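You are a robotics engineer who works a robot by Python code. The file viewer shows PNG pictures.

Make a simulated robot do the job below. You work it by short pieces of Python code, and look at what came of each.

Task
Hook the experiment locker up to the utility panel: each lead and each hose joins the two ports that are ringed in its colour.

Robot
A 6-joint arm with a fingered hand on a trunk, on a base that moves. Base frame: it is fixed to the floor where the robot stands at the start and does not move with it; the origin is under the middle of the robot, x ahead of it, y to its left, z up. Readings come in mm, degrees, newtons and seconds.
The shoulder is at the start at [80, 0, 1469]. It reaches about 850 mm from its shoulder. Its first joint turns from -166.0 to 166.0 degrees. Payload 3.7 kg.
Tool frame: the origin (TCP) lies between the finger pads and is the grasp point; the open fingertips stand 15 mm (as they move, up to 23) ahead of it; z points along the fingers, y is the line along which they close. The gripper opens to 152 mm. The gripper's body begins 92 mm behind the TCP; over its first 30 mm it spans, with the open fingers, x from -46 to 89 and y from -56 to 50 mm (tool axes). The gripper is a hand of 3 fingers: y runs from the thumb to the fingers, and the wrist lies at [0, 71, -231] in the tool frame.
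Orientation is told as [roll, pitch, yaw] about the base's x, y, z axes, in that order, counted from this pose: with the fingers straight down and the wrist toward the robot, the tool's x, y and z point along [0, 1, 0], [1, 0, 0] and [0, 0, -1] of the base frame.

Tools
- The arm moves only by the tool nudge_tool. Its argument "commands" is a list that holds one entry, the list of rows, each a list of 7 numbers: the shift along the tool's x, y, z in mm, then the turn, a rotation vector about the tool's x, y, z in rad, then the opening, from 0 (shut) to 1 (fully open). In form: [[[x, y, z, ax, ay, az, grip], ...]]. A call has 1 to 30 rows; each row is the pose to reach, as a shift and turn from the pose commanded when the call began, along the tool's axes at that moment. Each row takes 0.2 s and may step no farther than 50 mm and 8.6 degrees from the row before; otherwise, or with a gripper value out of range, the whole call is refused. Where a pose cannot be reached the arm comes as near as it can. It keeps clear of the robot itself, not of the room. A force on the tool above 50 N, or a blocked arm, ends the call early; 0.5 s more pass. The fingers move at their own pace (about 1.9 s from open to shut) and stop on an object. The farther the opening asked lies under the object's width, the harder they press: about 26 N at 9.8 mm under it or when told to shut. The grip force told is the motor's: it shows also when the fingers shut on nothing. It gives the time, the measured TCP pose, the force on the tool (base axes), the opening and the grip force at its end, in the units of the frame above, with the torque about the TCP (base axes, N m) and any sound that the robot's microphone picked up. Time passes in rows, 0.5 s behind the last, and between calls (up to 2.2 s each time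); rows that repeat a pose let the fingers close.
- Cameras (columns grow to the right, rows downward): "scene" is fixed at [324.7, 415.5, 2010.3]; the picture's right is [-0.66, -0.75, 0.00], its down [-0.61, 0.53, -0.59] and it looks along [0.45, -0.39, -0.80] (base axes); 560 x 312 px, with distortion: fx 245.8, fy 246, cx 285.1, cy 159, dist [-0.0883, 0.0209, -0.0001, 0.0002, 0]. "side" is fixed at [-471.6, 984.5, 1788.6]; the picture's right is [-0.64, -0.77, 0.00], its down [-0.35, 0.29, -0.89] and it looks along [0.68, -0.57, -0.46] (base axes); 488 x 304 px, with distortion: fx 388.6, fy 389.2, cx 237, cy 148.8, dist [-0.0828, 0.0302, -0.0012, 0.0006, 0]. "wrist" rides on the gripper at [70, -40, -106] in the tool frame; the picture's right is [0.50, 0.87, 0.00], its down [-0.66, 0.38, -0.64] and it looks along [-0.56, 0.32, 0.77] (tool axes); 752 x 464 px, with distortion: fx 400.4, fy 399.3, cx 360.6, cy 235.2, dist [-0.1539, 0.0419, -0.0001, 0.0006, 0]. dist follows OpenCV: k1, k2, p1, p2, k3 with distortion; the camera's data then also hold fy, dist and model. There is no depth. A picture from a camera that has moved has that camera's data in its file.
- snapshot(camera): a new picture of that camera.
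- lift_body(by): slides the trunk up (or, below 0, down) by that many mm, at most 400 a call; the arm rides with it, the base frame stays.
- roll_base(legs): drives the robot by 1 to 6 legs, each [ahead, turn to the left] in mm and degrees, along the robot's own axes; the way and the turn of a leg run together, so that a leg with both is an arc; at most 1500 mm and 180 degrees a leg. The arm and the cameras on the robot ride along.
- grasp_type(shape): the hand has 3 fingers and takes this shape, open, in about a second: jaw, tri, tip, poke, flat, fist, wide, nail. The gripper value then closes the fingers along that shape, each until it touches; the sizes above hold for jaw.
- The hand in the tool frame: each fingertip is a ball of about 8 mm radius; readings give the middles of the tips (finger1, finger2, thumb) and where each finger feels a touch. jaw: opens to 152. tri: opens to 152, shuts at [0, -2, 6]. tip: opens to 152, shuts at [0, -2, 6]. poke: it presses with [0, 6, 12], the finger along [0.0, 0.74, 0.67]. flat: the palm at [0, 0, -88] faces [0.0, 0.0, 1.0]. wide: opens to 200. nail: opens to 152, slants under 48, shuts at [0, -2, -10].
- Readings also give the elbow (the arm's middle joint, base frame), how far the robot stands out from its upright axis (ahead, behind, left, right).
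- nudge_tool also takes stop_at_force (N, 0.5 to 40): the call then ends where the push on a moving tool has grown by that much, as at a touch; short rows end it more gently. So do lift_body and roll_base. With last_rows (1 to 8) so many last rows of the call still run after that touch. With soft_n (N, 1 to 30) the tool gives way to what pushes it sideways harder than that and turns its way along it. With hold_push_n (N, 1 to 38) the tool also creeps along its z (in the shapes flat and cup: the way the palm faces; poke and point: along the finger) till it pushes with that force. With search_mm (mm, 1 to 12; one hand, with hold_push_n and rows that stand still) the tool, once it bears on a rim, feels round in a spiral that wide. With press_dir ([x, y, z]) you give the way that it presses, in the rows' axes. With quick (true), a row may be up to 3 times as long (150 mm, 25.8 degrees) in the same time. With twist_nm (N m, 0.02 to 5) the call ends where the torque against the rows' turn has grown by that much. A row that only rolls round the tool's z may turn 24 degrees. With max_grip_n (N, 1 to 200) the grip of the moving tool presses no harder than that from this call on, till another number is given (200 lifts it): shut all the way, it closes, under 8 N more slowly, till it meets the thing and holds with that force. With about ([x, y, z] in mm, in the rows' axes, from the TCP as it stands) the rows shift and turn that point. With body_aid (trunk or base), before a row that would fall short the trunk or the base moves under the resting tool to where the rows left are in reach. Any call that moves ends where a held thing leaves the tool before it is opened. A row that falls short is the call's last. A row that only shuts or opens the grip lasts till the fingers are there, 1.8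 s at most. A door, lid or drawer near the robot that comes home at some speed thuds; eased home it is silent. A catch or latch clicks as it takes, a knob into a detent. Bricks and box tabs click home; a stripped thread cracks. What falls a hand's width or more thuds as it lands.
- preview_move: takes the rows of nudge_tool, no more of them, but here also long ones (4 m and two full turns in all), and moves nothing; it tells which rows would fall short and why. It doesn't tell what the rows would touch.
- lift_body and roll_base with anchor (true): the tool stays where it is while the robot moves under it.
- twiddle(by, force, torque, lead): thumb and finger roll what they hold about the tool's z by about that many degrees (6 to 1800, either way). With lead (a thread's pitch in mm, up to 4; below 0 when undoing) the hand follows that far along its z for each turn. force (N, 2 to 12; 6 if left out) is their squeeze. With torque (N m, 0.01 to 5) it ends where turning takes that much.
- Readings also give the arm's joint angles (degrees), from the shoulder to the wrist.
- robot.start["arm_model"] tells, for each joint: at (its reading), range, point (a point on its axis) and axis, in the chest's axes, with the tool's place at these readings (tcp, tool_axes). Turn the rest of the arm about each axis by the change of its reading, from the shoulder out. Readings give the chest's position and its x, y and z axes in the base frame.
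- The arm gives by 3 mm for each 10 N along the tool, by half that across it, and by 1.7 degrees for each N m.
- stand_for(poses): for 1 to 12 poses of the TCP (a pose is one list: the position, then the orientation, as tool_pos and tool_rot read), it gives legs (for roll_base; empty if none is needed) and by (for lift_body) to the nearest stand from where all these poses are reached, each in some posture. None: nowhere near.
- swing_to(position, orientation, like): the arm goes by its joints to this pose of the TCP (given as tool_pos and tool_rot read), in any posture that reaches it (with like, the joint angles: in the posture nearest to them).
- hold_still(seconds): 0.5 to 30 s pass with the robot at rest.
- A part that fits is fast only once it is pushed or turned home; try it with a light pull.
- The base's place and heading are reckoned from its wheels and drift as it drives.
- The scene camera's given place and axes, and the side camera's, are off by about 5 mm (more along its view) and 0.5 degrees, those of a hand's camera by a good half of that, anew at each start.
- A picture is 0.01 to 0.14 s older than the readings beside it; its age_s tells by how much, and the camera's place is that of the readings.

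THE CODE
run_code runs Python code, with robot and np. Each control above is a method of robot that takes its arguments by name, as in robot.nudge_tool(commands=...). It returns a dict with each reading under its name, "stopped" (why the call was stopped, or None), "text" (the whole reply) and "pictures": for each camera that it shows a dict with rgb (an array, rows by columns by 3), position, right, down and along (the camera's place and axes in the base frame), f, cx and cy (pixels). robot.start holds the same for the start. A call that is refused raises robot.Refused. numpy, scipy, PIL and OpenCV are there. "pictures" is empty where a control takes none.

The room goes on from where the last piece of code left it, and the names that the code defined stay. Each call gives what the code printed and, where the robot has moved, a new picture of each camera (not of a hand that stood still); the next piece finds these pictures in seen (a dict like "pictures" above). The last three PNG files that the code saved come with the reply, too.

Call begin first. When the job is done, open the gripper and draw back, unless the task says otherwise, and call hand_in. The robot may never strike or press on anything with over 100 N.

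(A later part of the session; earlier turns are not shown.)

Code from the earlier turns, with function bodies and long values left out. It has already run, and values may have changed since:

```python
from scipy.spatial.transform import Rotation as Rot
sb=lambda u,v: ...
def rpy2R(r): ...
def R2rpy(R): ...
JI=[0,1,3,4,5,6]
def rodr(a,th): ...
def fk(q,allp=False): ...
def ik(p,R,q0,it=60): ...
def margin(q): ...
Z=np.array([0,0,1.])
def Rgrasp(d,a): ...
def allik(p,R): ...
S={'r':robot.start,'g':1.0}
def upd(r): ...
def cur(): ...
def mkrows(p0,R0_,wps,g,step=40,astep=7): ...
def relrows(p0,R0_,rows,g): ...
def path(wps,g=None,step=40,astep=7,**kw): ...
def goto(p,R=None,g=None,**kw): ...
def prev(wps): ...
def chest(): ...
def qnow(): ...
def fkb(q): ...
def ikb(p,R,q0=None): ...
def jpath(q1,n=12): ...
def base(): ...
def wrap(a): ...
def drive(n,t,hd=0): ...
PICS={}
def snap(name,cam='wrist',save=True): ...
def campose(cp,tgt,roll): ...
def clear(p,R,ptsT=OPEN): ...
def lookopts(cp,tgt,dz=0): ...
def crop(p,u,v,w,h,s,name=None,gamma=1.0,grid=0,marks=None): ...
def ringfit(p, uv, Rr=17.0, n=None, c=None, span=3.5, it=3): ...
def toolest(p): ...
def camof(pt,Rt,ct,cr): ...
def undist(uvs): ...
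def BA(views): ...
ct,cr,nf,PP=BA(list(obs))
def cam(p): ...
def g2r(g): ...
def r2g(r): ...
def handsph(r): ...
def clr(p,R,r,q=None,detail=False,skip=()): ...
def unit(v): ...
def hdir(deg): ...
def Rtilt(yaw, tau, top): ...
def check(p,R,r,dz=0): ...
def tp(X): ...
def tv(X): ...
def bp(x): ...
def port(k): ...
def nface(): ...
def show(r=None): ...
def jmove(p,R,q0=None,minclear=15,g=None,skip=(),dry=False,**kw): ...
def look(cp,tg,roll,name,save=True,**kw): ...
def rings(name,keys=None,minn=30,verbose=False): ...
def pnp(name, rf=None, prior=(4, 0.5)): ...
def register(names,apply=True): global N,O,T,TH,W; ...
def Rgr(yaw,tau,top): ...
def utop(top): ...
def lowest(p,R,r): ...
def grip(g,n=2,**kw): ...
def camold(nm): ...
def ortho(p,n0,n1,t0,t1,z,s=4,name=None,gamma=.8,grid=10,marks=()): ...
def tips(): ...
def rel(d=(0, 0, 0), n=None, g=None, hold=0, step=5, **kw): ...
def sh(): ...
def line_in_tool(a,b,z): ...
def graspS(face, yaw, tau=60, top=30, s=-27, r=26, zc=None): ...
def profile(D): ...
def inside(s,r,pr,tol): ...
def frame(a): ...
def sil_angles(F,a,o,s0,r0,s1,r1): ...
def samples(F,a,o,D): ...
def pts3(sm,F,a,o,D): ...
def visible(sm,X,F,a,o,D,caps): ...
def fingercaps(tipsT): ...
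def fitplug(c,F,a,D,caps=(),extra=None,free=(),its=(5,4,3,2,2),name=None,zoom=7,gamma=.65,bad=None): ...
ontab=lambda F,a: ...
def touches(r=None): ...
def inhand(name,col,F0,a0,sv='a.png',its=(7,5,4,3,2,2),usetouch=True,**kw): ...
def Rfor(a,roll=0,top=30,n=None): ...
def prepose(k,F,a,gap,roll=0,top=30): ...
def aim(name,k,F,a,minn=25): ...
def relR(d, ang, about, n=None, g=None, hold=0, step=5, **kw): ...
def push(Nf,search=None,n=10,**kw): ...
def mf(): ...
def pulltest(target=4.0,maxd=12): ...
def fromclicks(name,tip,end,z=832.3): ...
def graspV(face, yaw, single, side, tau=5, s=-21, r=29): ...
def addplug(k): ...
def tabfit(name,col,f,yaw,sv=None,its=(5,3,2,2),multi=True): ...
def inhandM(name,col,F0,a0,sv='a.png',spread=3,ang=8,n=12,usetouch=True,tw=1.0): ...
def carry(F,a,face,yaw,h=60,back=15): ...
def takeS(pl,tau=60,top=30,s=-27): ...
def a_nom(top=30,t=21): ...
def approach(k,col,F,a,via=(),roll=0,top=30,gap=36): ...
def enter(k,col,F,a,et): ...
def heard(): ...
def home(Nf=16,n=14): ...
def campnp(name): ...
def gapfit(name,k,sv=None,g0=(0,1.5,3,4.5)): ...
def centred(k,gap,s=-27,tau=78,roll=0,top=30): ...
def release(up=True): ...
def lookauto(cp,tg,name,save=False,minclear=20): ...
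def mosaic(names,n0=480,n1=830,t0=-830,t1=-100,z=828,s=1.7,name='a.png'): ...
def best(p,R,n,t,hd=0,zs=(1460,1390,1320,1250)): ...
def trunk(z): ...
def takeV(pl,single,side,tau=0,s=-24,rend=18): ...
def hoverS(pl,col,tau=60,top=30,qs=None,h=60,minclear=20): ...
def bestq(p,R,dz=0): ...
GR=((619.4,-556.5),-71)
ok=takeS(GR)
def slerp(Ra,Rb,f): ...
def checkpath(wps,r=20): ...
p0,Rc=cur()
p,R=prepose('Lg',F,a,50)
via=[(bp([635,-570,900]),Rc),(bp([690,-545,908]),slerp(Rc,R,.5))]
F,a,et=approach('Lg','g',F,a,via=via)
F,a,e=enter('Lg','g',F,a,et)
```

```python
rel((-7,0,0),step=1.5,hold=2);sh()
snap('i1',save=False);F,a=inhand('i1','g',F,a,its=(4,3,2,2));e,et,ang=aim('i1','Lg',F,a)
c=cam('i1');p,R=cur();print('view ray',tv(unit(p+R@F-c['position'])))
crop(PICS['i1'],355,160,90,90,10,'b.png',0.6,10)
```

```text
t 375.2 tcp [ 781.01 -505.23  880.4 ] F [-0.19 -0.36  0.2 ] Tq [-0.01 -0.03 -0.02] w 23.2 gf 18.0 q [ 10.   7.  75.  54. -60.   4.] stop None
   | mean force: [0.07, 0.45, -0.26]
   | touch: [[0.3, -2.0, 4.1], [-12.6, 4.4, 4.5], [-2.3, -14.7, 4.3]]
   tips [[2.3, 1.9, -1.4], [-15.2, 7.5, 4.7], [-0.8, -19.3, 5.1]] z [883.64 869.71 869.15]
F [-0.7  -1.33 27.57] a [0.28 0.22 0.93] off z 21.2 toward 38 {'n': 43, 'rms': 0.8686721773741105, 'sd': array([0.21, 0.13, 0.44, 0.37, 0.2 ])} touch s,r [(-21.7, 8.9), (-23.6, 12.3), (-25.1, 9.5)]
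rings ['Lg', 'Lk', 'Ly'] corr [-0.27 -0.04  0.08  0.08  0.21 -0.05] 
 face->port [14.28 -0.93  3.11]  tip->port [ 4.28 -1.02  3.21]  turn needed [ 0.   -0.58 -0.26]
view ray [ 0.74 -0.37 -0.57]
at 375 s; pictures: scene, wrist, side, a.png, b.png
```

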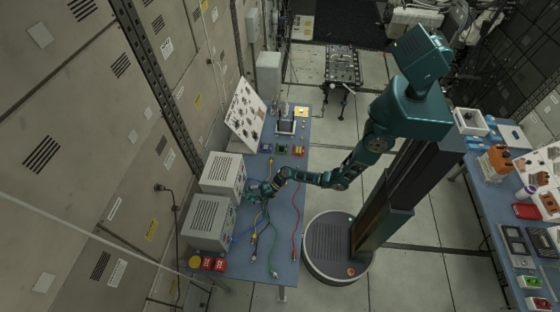

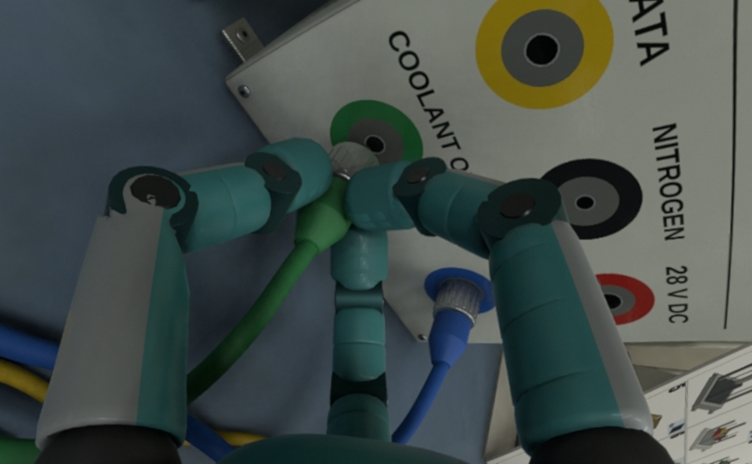

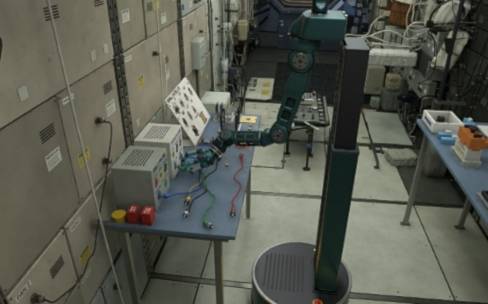

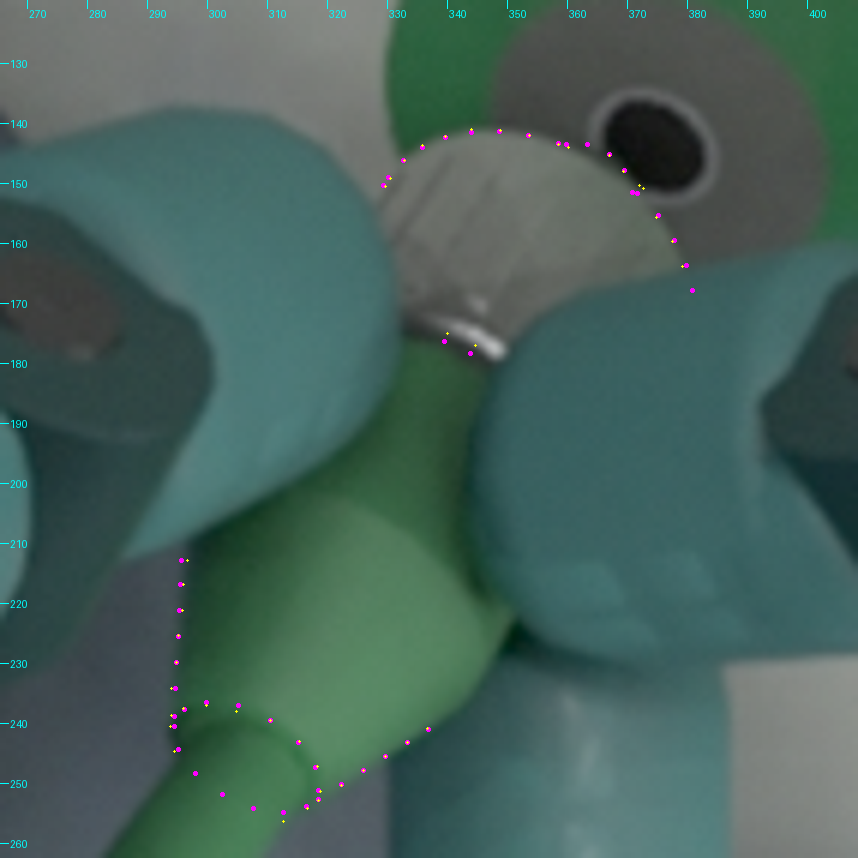

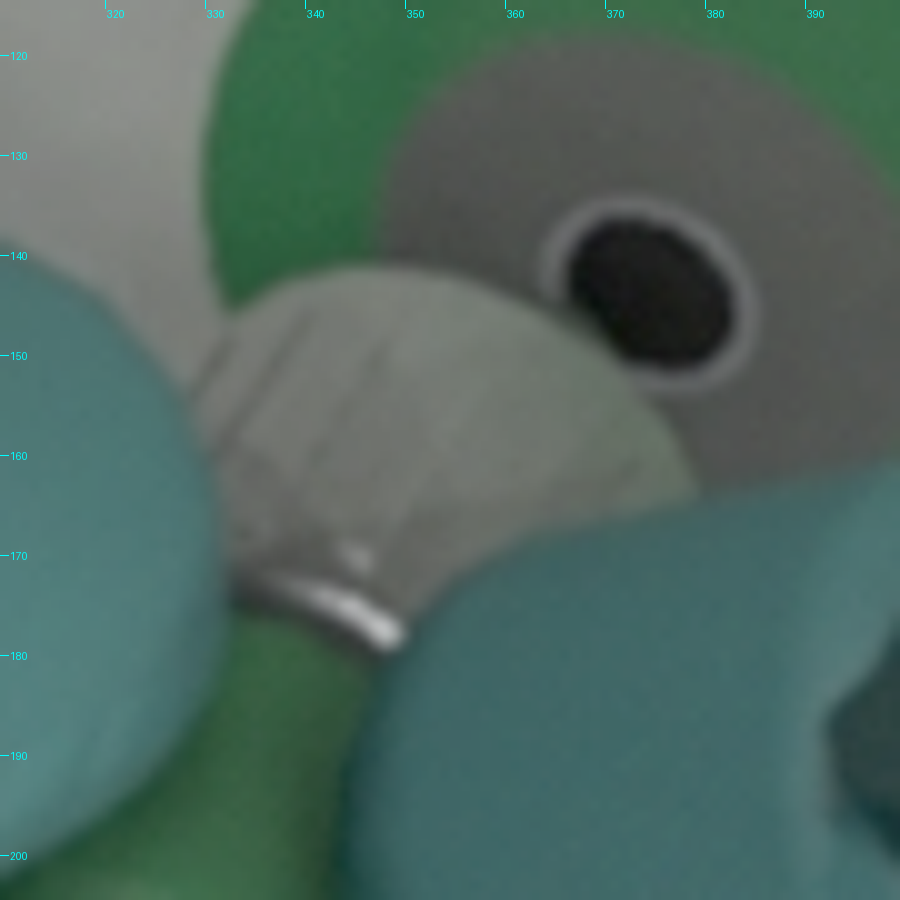

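```python
def meas(k,col,F,a,bias=0,sv='a.png'):
    snap('i2',save=False);F,a=inhand('i2',col,F,a,its=(4,3,2,2),sv=sv);Fb=F+bias*unit(F-ct);e,et,ang=aim('i2',k,Fb,a);return F,a,et
rel((0.5,-0.4,3.9),step=1.5,hold=1)
F,a,et=meas('Lg','g',F,a,1.3,None)
if np.hypot(et[1],et[2])>0.5:
    rel((0.5,et[1]*.9,et[2]*.9),hold=1);F,a,et=meas('Lg','g',F,a,1.3,None)
rel((et[0]+5,0,0),step=0.6,hold=2,stop_at_force=5);sh()
F,a,et=meas('Lg','g',F,a,1.3)
```

```text
F [-0.71 -1.46 27.59] a [0.28 0.22 0.93] off z 21.1 toward 38 {'n': 43, 'rms': 0.857940413926453, 'sd': array([0.19, 0.13, 0.44, 0.39, 0.21])} touch s,r [(-21.9, 9.0), (-23.4, 11.6), (-24.7, 9.1)]
rings ['Lg', 'Lk', 'Ly'] corr [ 0.65  0.47  0.    0.09  0.21 -0.09] 
 face->port [12.81  0.58  0.22]  tip->port [2.81 0.47 0.34]  turn needed [ 0.   -0.66 -0.35]
F [-0.91 -1.41 27.86] a [0.28 0.22 0.93] off z 21.1 toward 38 {'n': 43, 'rms': 0.818657905879579, 'sd': array([0.19, 0.13, 0.43, 0.39, 0.21])} touch s,r [(-22.5, 8.2), (-23.5, 12.3), (-24.7, 9.8)]
rings ['Lg', 'Lk', 'Ly'] corr [-1.    1.46  0.56  0.05  0.14 -0.1 ] 
 face->port [11.98  0.5  -0.09]  tip->port [1.98 0.38 0.03]  turn needed [ 0.   -0.68 -0.44]
t 380.1 tcp [ 786.09 -507.36  886.4 ] F [-1.29  0.35 -1.  ] Tq [-0.04  0.01 -0.02] w 23.3 gf 26.5 q [ 10.   8.  76.  53. -60.   6.] stop stopped in row 13: the force on the tool changed by as much as was asked; the commanded pose now lies on the row's line, as far along as the tool got
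   | touch: [[-0.1, -2.2, 4.5], [-12.8, 4.0, 6.4], [-2.4, -14.9, 5.4]]
   | stopped in row 13: the force on the tool changed by as much as was asked; the commanded pose now lies on the row's line, as far along as the tool got
   tips [[2.3, 1.9, -1.4], [-14.6, 8.3, 4.8], [-0.8, -19.3, 5.1]] z [889.64 876.53 875.15]
F [-1.92 -2.31 27.44] a [0.25 0.2  0.95] off z 18.6 toward 38 {'n': 43, 'rms': 0.8239232515121102, 'sd': array([0.19, 0.14, 0.43, 0.38, 0.22])} touch s,r [(-21.3, 8.8), (-21.4, 11.9), (-23.5, 9.6)]
rings ['Lb', 'Lk', 'Ly'] corr [ 0.75  0.68  0.43  0.15  0.13 -0.11] 
 face->port [ 8.57 -0.11 -1.21]  tip->port [-1.42 -0.28 -0.65]  turn needed [ 0.01 -3.22 -0.68]
at 380 s; pictures: scene, wrist, side, a.png
```

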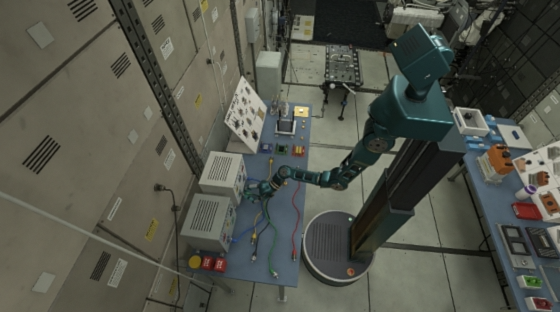

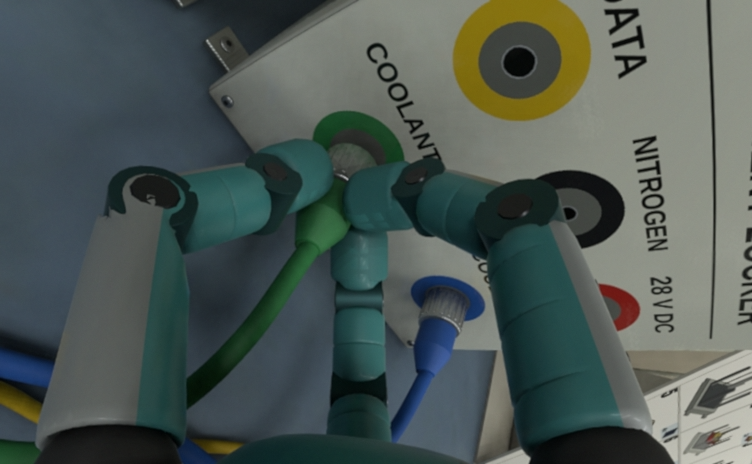

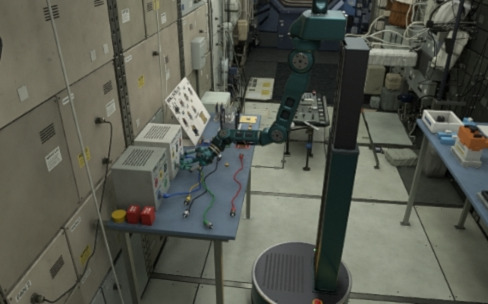

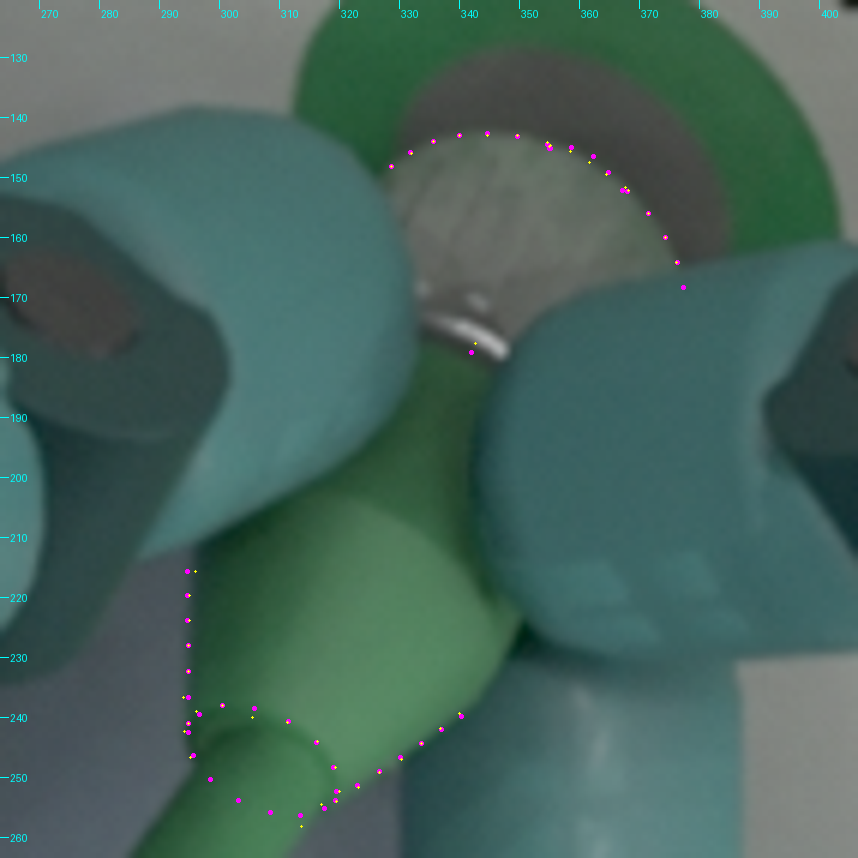

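```python
rel((0.5,0,-1.8),hold=2);sh()
push(10,n=12);sh()
F,a,et=meas('Lg','g',F,a,1.3)
```

```text
t 381.1 tcp [ 786.01 -507.3   885.9 ] F [-2.09 -0.68  0.  ] Tq [-0.    0.01 -0.02] w 23.3 gf 26.2 q [ 10.   8.  76.  54. -60.   6.] stop None
   | mean force: [-1.81, -1.86, 0.02]
   | touch: [[0.1, -1.6, 4.8], [-12.7, 3.7, 6.4], [-3.0, -15.3, 5.1]]
   tips [[2.3, 1.9, -1.4], [-14.6, 8.3, 4.8], [-0.8, -19.3, 5.1]] z [889.14 876.02 874.67]
t 384.1 tcp [ 788.99 -506.07  886.7 ] F [-8.55 -0.4   1.3 ] Tq [-0.02  0.03 -0.02] w 23.3 gf 25.9 q [ 10.   8.  74.  54. -60.   6.] stop None
   | mean force: [-5.4, -5.92, 1.24]
   | touch: [[0.1, -1.7, 6.1], [-13.4, 4.6, 5.9], [-3.6, -15.3, 4.7]]
   tips [[2.3, 1.9, -1.4], [-14.6, 8.3, 4.8], [-0.8, -19.3, 5.1]] z [889.94 876.8  875.47]
F [-2.03 -2.19 27.5 ] a [0.26 0.2  0.94] off z 19.4 toward 37 {'n': 41, 'rms': 0.8183761813569873, 'sd': array([0.21, 0.16, 0.45, 0.39, 0.27])} touch s,r [(-19.5, 9.0), (-22.0, 12.5), (-24.6, 9.5)]
rings ['Lb', 'Lk', 'Ly'] corr [ 0.15 -0.22 -0.42  0.1   0.12 -0.04] 
 face->port [ 5.26  0.04 -0.74]  tip->port [-4.73 -0.17 -0.32]  turn needed [ 0.01 -2.43 -0.94]
at 384 s; pictures: scene, wrist, side, a.png
```

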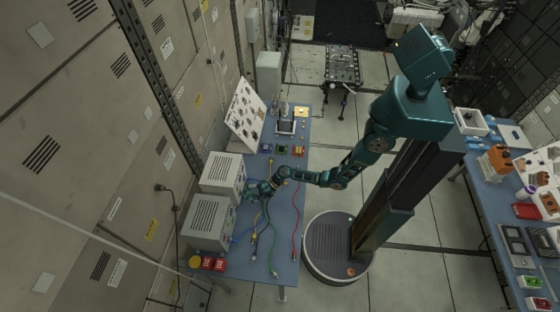

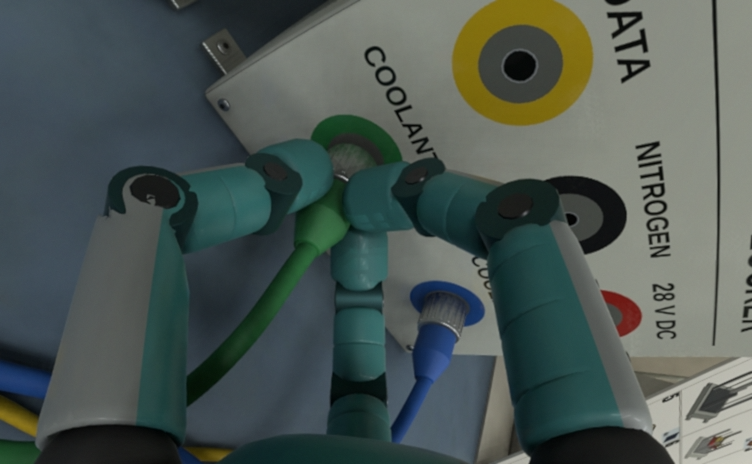

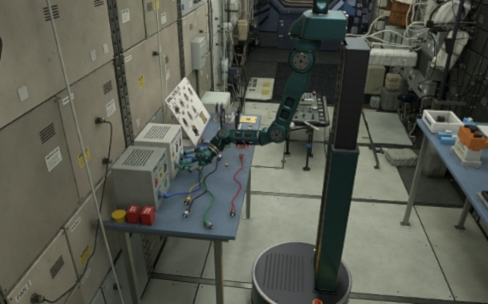

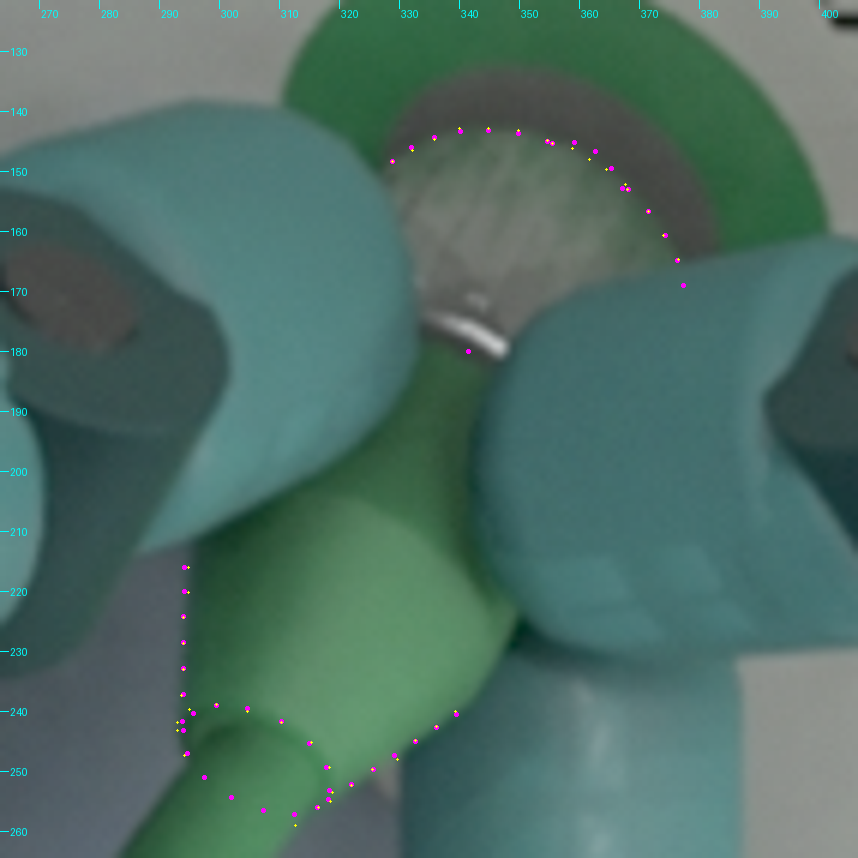

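```python
push(13,n=10);sh();h=heard()
F,a,et=meas('Lg','g',F,a,1.3,None)
def unload():
    for i in range(4):
        f=mf() if i else tv(S['r']['contact_force'])
        if f[0]>-2.5:break
        rel((max(f[0]*.5,-5),0,0),step=2,hold=3)
    show()
unload()
grip(r2g(25),2);sh()
snap('m0',save=False);gp=gapfit('m0','Lg','a.png',g0=(0,2,4,6))
```

```text
t 386.6 tcp [ 789.7  -506.03  886.5 ] F [-12.42  -0.83   2.3 ] Tq [0.02 0.01 0.  ] w 23.9 gf 26.0 q [ 10.   9.  74.  54. -60.   6.] stop None
   | mean force: [-8.78, -9.0, 2.06]
   | touch: [[0.1, -1.8, 5.6], [-13.2, 2.6, 6.8], [-1.9, -15.1, 5.0]]
   tips [[2.3, 1.9, -1.4], [-14.6, 8.3, 4.8], [-0.8, -19.3, 5.1]] z [889.74 876.6  875.27]
F [-1.98 -2.13 27.13] a [0.26 0.21 0.94] off z 19.5 toward 38 {'n': 42, 'rms': 0.7942121744302331, 'sd': array([0.22, 0.18, 0.46, 0.41, 0.29])} touch s,r [(-19.7, 9.0), (-21.1, 10.7), (-23.5, 10.2)]
rings ['Lb', 'Lk', 'Ly'] corr [ 0.2   0.5   0.08  0.17  0.14 -0.06] 
 face->port [ 4.91  0.03 -0.76]  tip->port [-5.08 -0.12 -0.34]  turn needed [ 0.01 -2.43 -0.63]
t 389.8 tcp [ 789.64 -506.25  885.3 ] F [-0.29  0.13 -0.8 ] Tq [ 0.01  0.01 -0.05] w 24.0 gf 17.6 q [ 10.   8.  75.  54. -60.   5.] stop None
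   | mean force: [-0.43, -0.96, 0.02]
   | touch: [[0.1, -3.0, 1.4], [-12.0, 4.3, 6.6], [-2.2, -15.2, 5.0]]
t 391.2 tcp [ 789.77 -506.1   885.3 ] F [ 0.46 -0.68 -0.4 ] Tq [ 0.   -0.01  0.02] w 34.7 gf 0.0 q [ 10.   8.  75.  54. -60.   5.] stop None
   | mean force: [-0.5, -0.41, -0.1]
   tips [[16.6, 10.4, 3.5], [-19.3, 12.3, 4.8], [0.3, -24.6, 6.4]] z [902.24 873.41 872.08]
Lg gap etc [ 5.65 -0.54 -0.31] axis [ 1.   -0.04 -0.03] 62 1.0
at 391 s; pictures: scene, wrist, side, a.png
```

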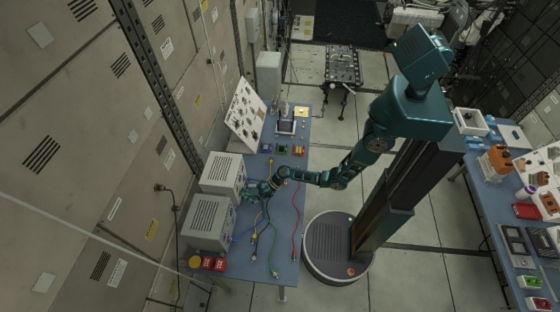

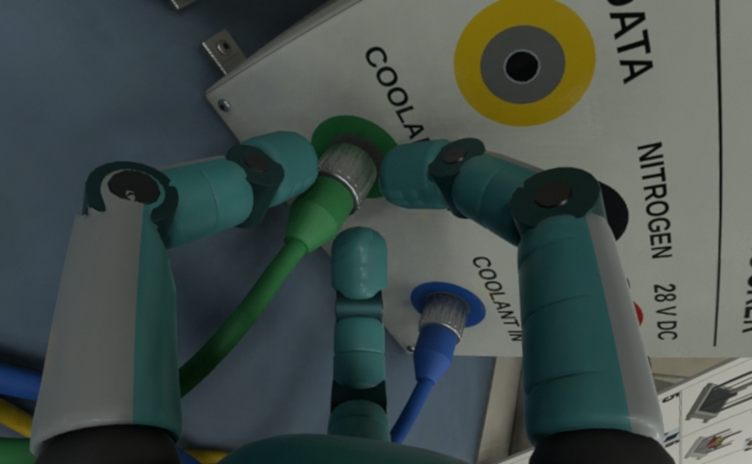

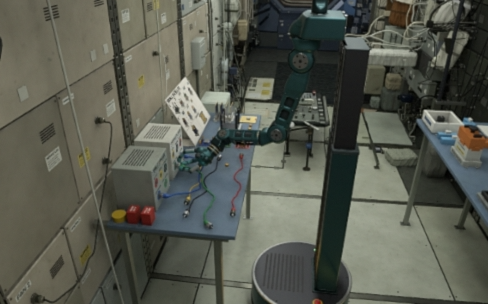

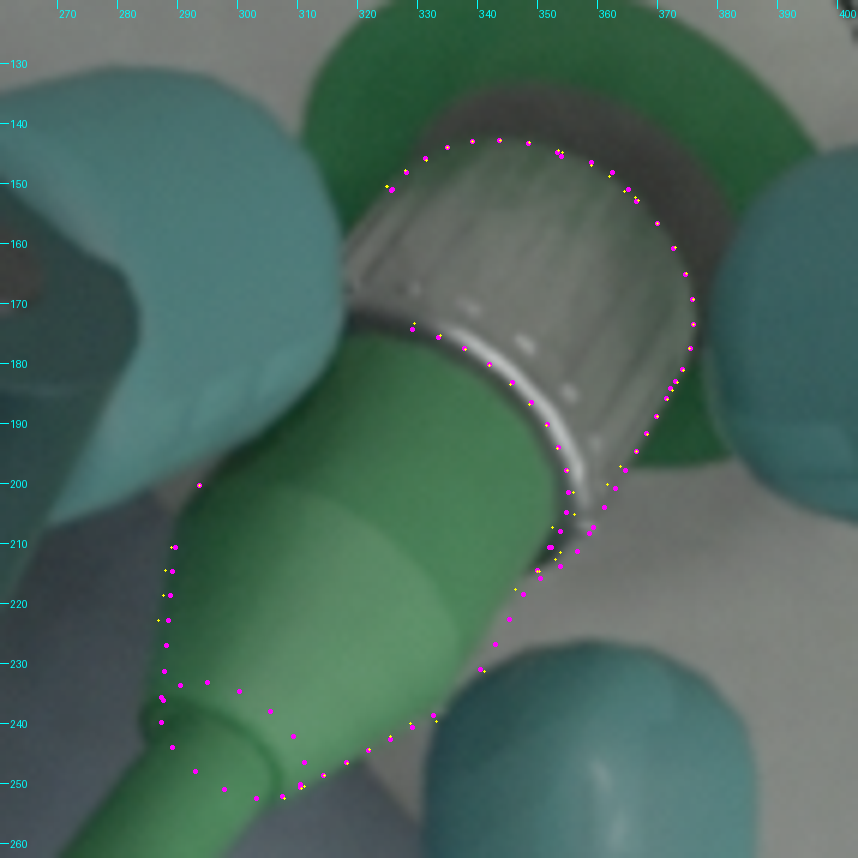

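```python
def seat(k,gp,tau=78,roll=0,Nf=19,top=30,s=-28):
    p,R=centred(k,gp,s=s,tau=tau,roll=roll,top=top);q,e=ikb(p,R);print(tp(p),q,round(e,2),clr(p,R,27,q,True));assert e<1
    if abs(S['g']-r2g(27))>1e-3:grip(r2g(27))
    r=path([(p,R)],step=3,astep=2.5,stop_at_force=4)
    if r['stopped']: sh();return None
    snap('m1',save=False);c=campnp('m1');pt,Rt=toolest(PICS['m1']);pt=pt+c['position']-cam('m1')['position'];d=tv(p-pt);print('off',d)
    if np.abs(d).max()>0.7: rel(d,hold=1)
    grip(r2g(21),2);grip(r2g(13),3);sh()
    push(Nf,n=14);sh();h=heard()
    snap('i4',save=False);crop(PICS['i4'],350,190,130,150,6,'a.png',0.6,10);return h
h=seat('Lg',5.3)
```

```text
[ 781.33 -503.91  873.24] [  8.21   5.44   0.    68.65  65.87 -46.25 -11.08] 0.0 {'table': (21.9, 12), 'locker': (18.2, 8)}
off [ 0.09  0.41 -1.86]
t 396.4 tcp [ 781.47 -503.23  871.1 ] F [ 1.47 -0.91  1.2 ] Tq [-0.01 -0.04 -0.04] w 23.8 gf 20.0 q [  8.   6.  68.  67. -46. -12.] stop None
   | mean force: [0.63, 0.46, 0.36]
   | touch: [[10.8, 4.8, 5.2], [-8.2, 4.3, 4.1], [1.8, -12.4, 4.4]]
   tips [[14.0, 7.5, 3.9], [-12.9, 6.9, 3.6], [0.3, -17.8, 5.0]] z [885.8  862.76 861.65]
t 399.7 tcp [ 788.54 -502.98  872.4 ] F [-15.36  -0.07   3.4 ] Tq [-0.01 -0.14  0.02] w 24.6 gf 26.2 q [  8.   7.  65.  68. -45. -13.] stop None
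   | mean force: [-11.57, -11.34, 4.03]
   | touch: [[10.7, 4.8, 5.9], [-7.3, 5.5, 2.5], [1.4, -12.7, 3.3]]
   | heard: snap
   tips [[13.6, 7.9, 2.9], [-11.7, 6.9, 3.1], [0.7, -16.9, 4.1]] z [887.16 865.14 863.96]
at 400 s; pictures: scene, wrist, side, a.png
```

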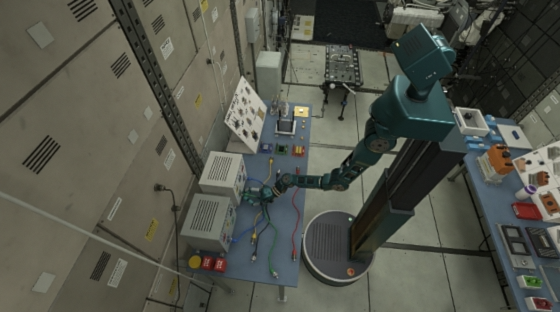

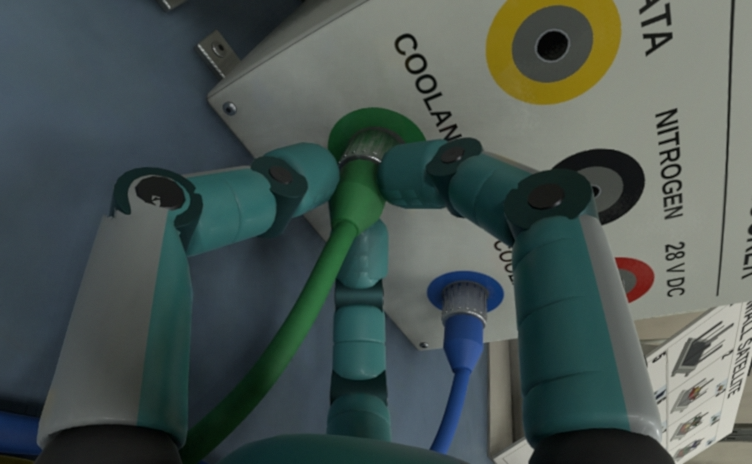

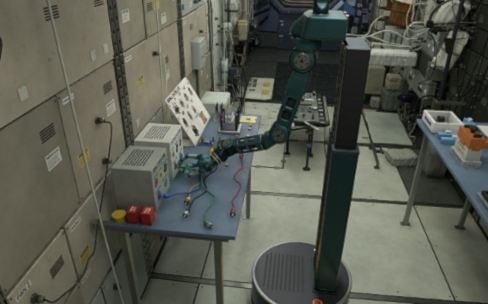

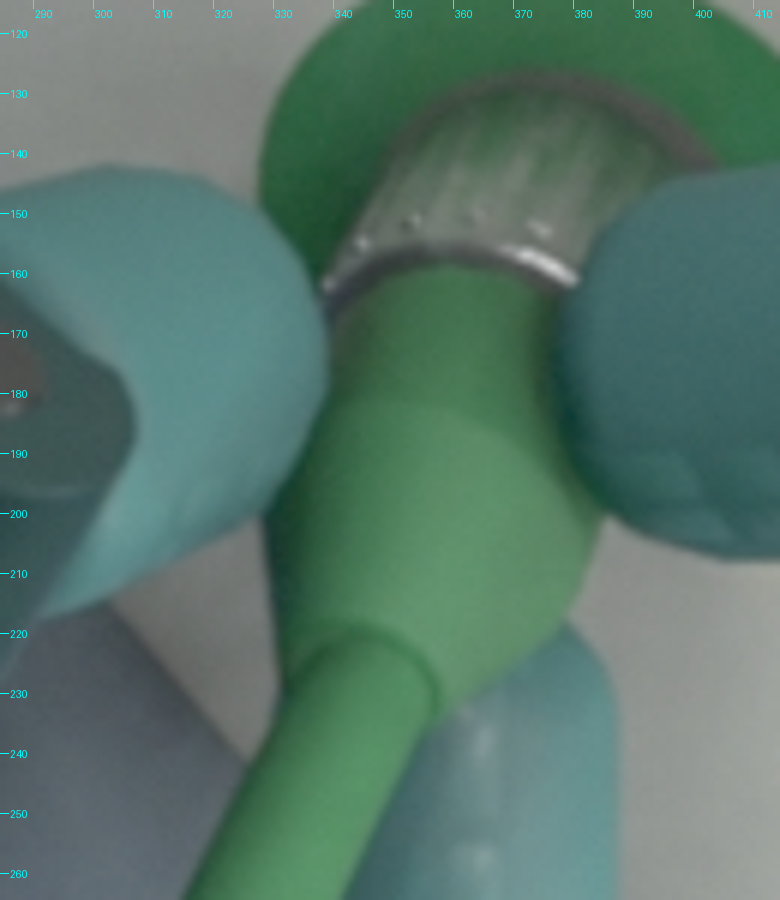

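```python
def pulltest(target=4.0,maxd=20):
    d=0;log=[]
    while d<maxd:
        f=mf()[0];st=float(np.clip((target+0.7-f)*0.35,0.6,3));rel((-st,0,0),hold=3);d+=st
        log.append((round(d,1),round(float(mf()[0]),1),round(float(tp(S['r']['tool_pos'])[0]),1),*heard()))
        if mf()[0]>=target:print(log);return True
    print(log);return False
def finish(k):
    ok=pulltest();print('holds',ok)
    if not ok:return False
    release();snap('m2',save=False);gapfit('m2',k,'a.png',g0=(0,1.5));addplug(k)
    r=rel((-40,0,55),step=12,stop_at_force=4);show();return True
if finish('Lg'):
    rel((-40,0,50),step=25);grip(1.0,2)
    lookauto((600,-440,1110),(650,-440,828),'o2')
    lookauto((590,-240,1110),(630,-230,828),'o1')
    mosaic(['o1','o2'],t0=-680,t1=-80,s=2,name='b.png')
```

```text
[(3.0, -10.7, 788.4), (6.0, -5.7, 788.1), (9.0, -1.8, 786.6), (11.3, 2.9, 786.3), (11.9, 3.3, 786.3), (12.5, 2.9, 786.3), (13.1, 4.8, 785.6)]
holds True
t 408.2 tcp [ 785.82 -503.77  871.3 ] F [-0.2  -0.22 -0.1 ] Tq [ 0.01 -0.01 -0.01] w 46.6 gf 0.1 q [  8.   6.  67.  67. -46. -12.] stop None
   | mean force: [0.18, -0.43, 0.21]
t 410.9 tcp [ 757.95 -504.31  892.4 ] F [-1.33 -0.29 -0.8 ] Tq [ 0.07 -0.02  0.03] w 46.6 gf 0.0 q [  9.  -0.  79.  62. -49.  -5.] stop None
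Lg gap etc [-0.17 -0.95  0.41] axis [ 1.   -0.03 -0.02] 87 0.93
t 414.0 tcp [ 719.52 -503.46  947.5 ] F [ 0.33  0.37 -0.6 ] Tq [-0.    0.01  0.02] w 46.6 gf 0.0 q [ 10.  -8. 100.  54. -57.   8.] stop None
t 419.7 tcp [ 631.1 -440.   976.7] F [ 0.25 -0.62  0.3 ] Tq [ 0.02  0.01 -0.02] w 151.1 gf 0.1 q [  7. -17. 123.  63. -65.  71.] stop None
t 421.7 tcp [ 617.26 -230.44  980.9 ] F [ 0.24 -0.48  0.3 ] Tq [-0.03 -0.    0.04] w 151.1 gf 0.1 q [-25.  -2. 112.  58. -66.  78.] stop None
at 422 s; pictures: scene, wrist, side, a.png, b.png
```

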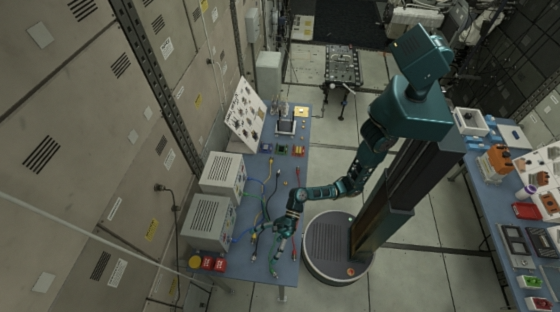

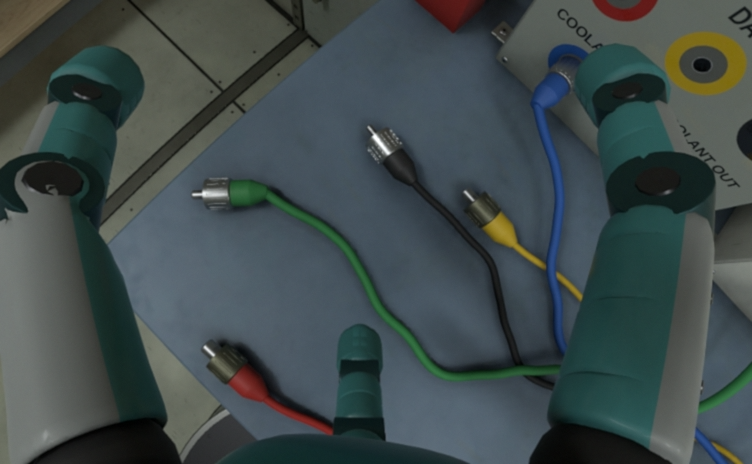

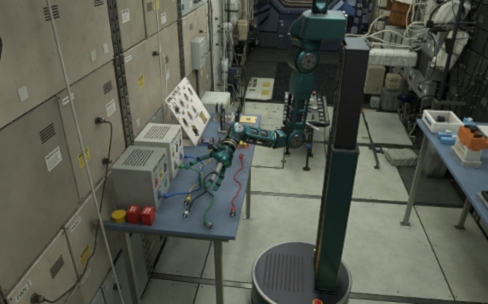

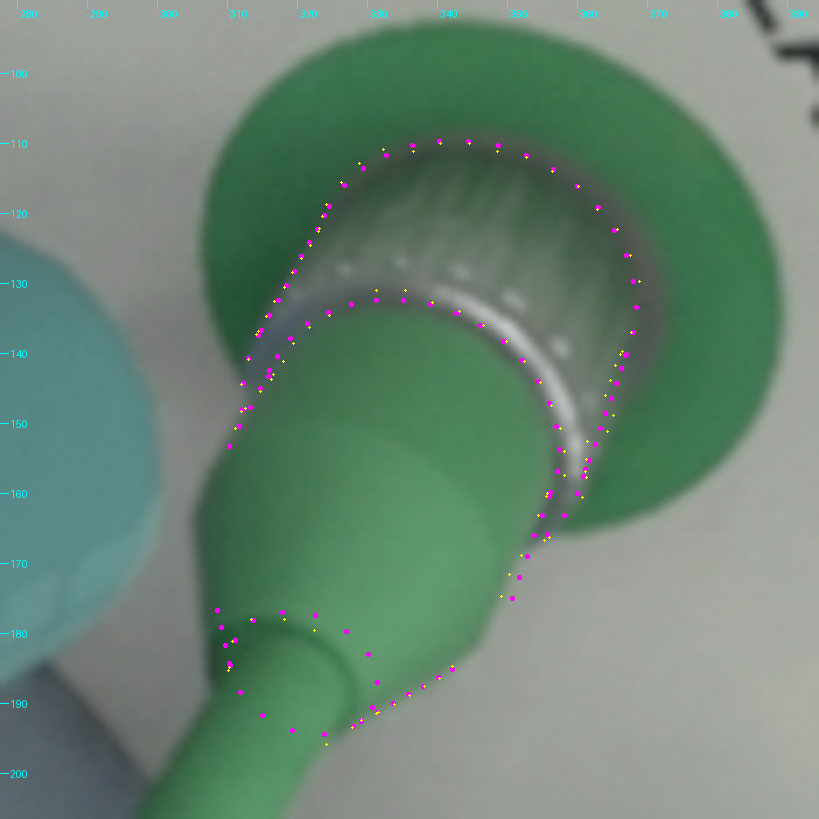

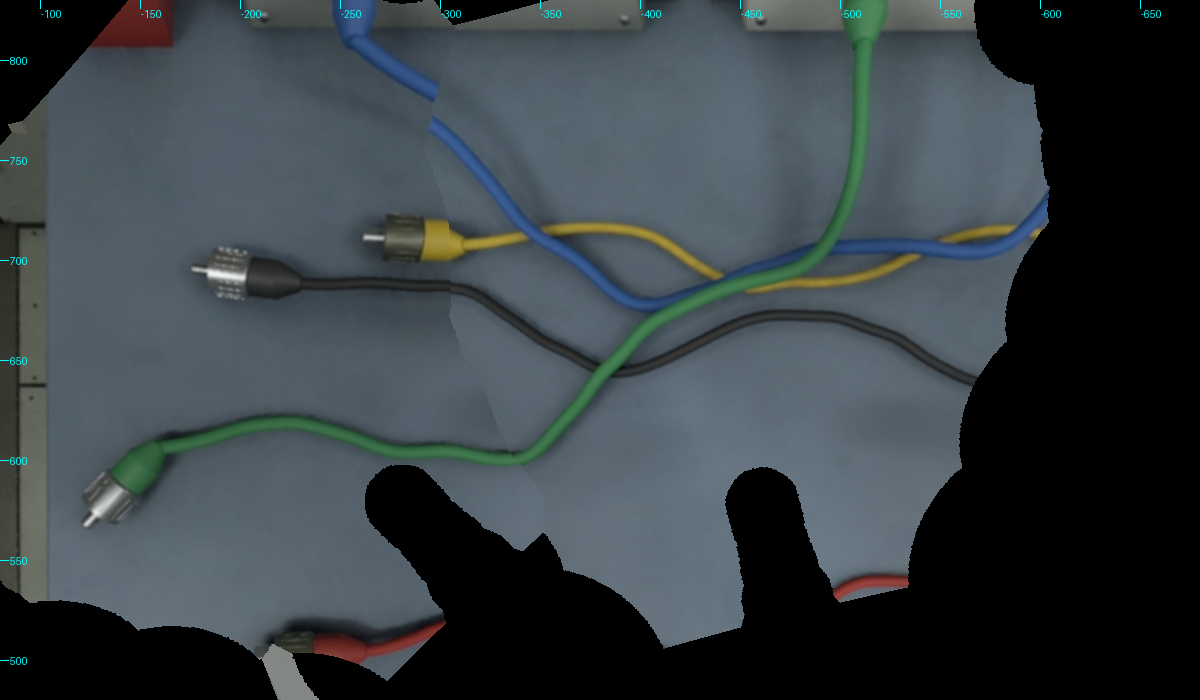

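```python
GL=tabfit('o1','g',*fromclicks('o1',(193,195),(270,194)),'a.png')
tg=((622,-190),65)
for single in (30,150,270):
  for side in (1,-1):
    p,R=graspV(*GL,single,side,tau=0);p2,R2=graspV(*tg,single,side,tau=0)
    print(single,side,clr(p,R,29,detail=True,skip=('table',)),bestq(p,R),bestq(p2,R2))
print(bestq(*graspS(*tg)),bestq(*graspS(*GL,top=270,tau=57)),bestq(*graspS(*GL,top=270,tau=57),-80))
```

```text
len 55.559920892426156
g [ 575.11 -131.67  832.17] 136.7 pitch -4.2 107 0.93
30 1 {} (44, [-57, 34, 49, -39, -71, -101]) None
30 -1 {} None (43, [-35, 23, 67, 36, -72, 113])
150 1 {} (45, [-42, 33, 51, 39, -70, 105]) (0, [-42, 18, 76, -5, -54, -172])
150 -1 {} None None
270 1 {} None (21, [-34, 47, 23, 33, -93, 53])
270 -1 {} None (36, [-51, 27, 61, -39, -79, -100])
(28, [-20, 11, 70, 49, -87, -10]) None None
at 422 s; pictures: a.png
```

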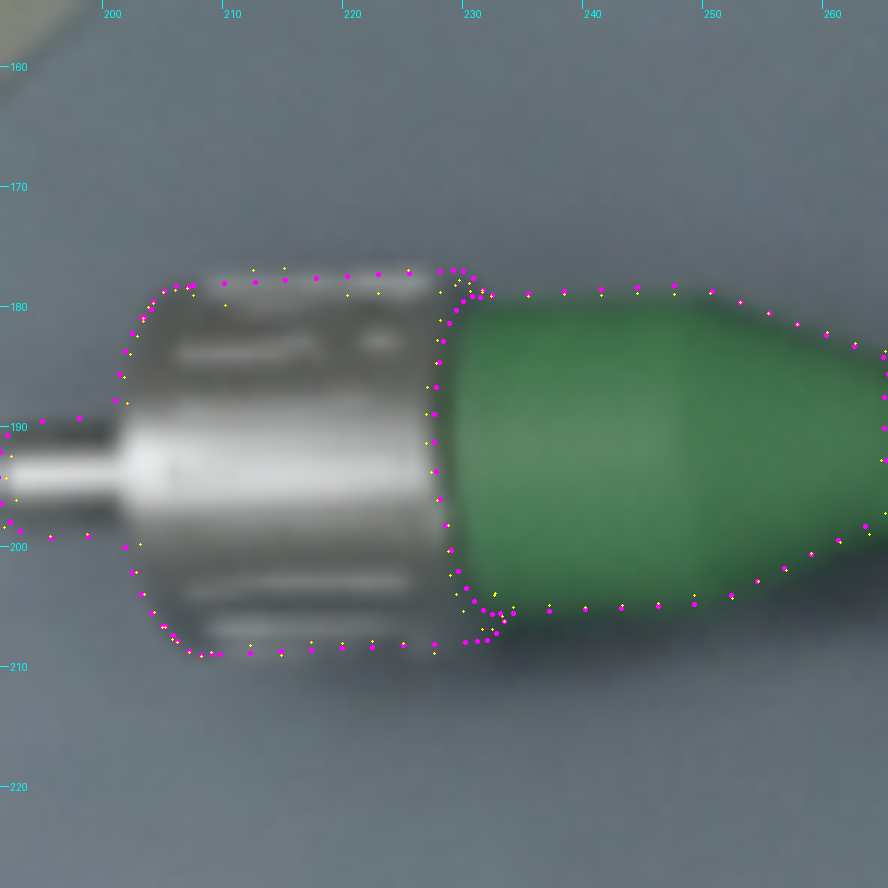

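```python
def rotplace(pl,tg,single,side,tau):
    p,R=graspV(*pl,single,side,tau=tau);Q=Rot.from_euler('z',tg[1]-pl[1],degrees=True).as_matrix()
    return (p,R),(bp([*tg[0],0])+Q@(p-bp([*pl[0],0])),Q@R)
for dz in (-40,-90):
  for single,side in ((30,1),(30,-1),(150,1),(270,-1),(270,1)):
    A,B=rotplace(GL,((618,-195),70),single,side,3);print(dz,single,side,bestq(*A,dz),bestq(*B,dz))
```

```text
-40 30 1 (37, [-57, 29, 65, -38, -78, -107]) (5, [-49, 39, 47, -35, -110, -56])
-40 30 -1 (12, [-42, 45, 37, 33, -103, 55]) (33, [-35, 22, 79, 34, -82, 115])
-40 150 1 (38, [-42, 29, 67, 37, -77, 111]) None
-40 270 -1 None (31, [-52, 23, 76, -40, -84, -110])
-40 270 1 None (5, [-35, 38, 51, 31, -110, 60])
-90 30 1 (28, [-57, 30, 75, -38, -87, -114]) None
-90 30 -1 (1, [-42, 42, 53, 35, -114, 63]) (25, [-35, 23, 88, 33, -90, 120])
-90 150 1 (30, [-42, 29, 77, 36, -85, 117]) None
-90 270 -1 None (23, [-52, 24, 85, -40, -92, -116])
-90 270 1 None None
at 422 s; pictures: none, as the robot has not moved
```

```python
grip(r2g(28),2);trunk(1370)
def hoverV(pl,col,single,side,tau=0,h=55,minclear=20,s=-24):
    p,R=graspV(*pl,single,side,tau=tau,s=s,r=28);bq=bestq(p,R);bh=bestq(p+h*Z,R);print('grasp',bq,bh,clr(p,R,28,detail=True))
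    qs=np.zeros(7);qs[JI]=bh[1]
    if abs(S['g']-r2g(28))>1e-3: grip(r2g(28))
    r=jmove(p+h*Z,R,qs,minclear=minclear);show()
    goto(p+28*Z,R,step=12);show()
    snap('hv',save=False);return tabfit('hv',col,*pl,'a.png')
GL=hoverV(GL,'g',30,-1,tau=3,h=45)
```

```text
t 425.5 tcp [ 616.17 -229.86  947.9 ] F [ 0.66 -0.46  0.2 ] Tq [-0.02 -0.05  0.  ] w 39.9 gf 0.1 q [-25.  -2. 112.  58. -66.  77.] stop None
grasp (14, [-42, 45, 34, 32, -101, 53]) (3, [-42, 42, 50, 35, -112, 61]) {'table': (-1.0, 17)}
Traceback (most recent call last):
  File "code90", line 10, in <module>
    GL=hoverV(GL,'g',30,-1,tau=3,h=45)
  File "code90", line 7, in hoverV
    r=jmove(p+h*Z,R,qs,minclear=minclear);show()
  File "code20", line 23, in jmove
    assert c>=minclear,('clear',c,[clr(*x,max(rr),qq,True,skip) for x,qq in zip(w,qs)])
           ^^^^^^^^^^^
AssertionError: ('clear', np.float64(17.8), [{}, {}, {}, {'table': (37.0, 17)}, {'table': (29.0, 17)}, {'table': (23.0, 17)}, {'table': (19.3, 17)}, {'table': (17.8, 17)}, {'table': (18.5, 17)}, {'table': (21.5, 17)}, {'table': (26.7, 17)}, {'table': (34.3, 17)}, {}])
at 425 s; pictures: scene, wrist, side
```

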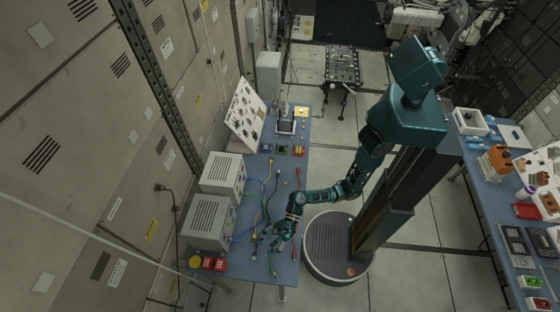

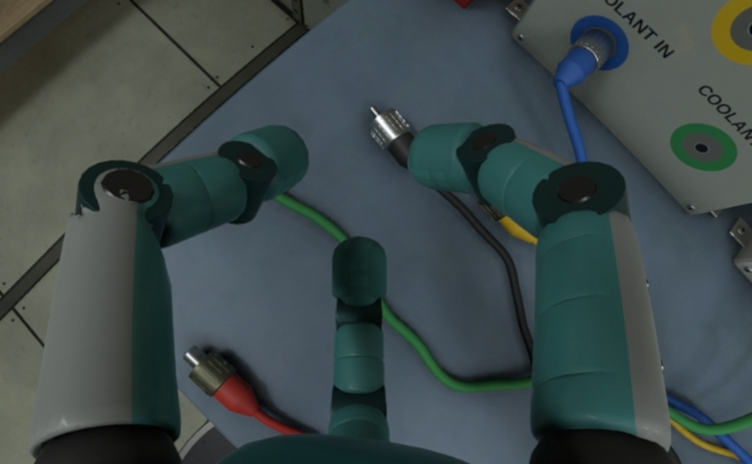

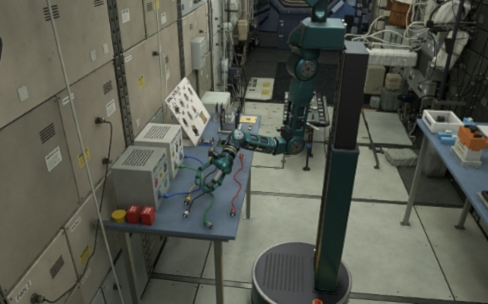

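```python
def hoverV(pl,col,single,side,tau=0,h=45,minclear=20,s=-24,straight=True):
    p,R=graspV(*pl,single,side,tau=tau,s=s,r=28);bq=bestq(p,R);bh=bestq(p+h*Z,R);print('grasp',bq,bh,clr(p,R,28,detail=True))
    qs=np.zeros(7);qs[JI]=bh[1]
    if abs(S['g']-r2g(28))>1e-3: grip(r2g(28))
    if straight:
        assert checkpath([(p+h*Z,R)],28)>minclear;path([(p+h*Z,R)],step=20,astep=5)
    else: jmove(p+h*Z,R,qs,minclear=minclear)
    show();goto(p+28*Z,R,step=12);show()
    snap('hv',save=False);return tabfit('hv',col,*pl,'a.png')
GL=hoverV(GL,'g',30,-1,tau=3,h=40)
```

```text
grasp (14, [-42, 45, 34, 32, -101, 53]) (4, [-42, 42, 49, 34, -111, 60]) {'table': (-1.0, 17)}
path clear 39.0 (array([ 588.94, -151.99,  875.72]), {'table': (39.0, 17)}) margin 4 max step 11 end [ -42.   42.   49.   34. -111.   60.]
t 428.9 tcp [ 589.53 -152.72  875.4 ] F [ 0.95 -0.44 -0.4 ] Tq [ 0.01  0.   -0.01] w 39.9 gf 0.0 q [ -42.   43.   48.   34. -110.   60.] stop None
t 429.6 tcp [ 589.8  -152.42  865.4 ] F [0.4  0.45 0.4 ] Tq [-0.02  0.03  0.  ] w 39.9 gf 0.0 q [ -42.   43.   45.   33. -107.   58.] stop None
g [ 574.6  -130.31  832.3 ] 137.0 pitch -0.2 84 0.69
at 430 s; pictures: scene, wrist, side, a.png
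```

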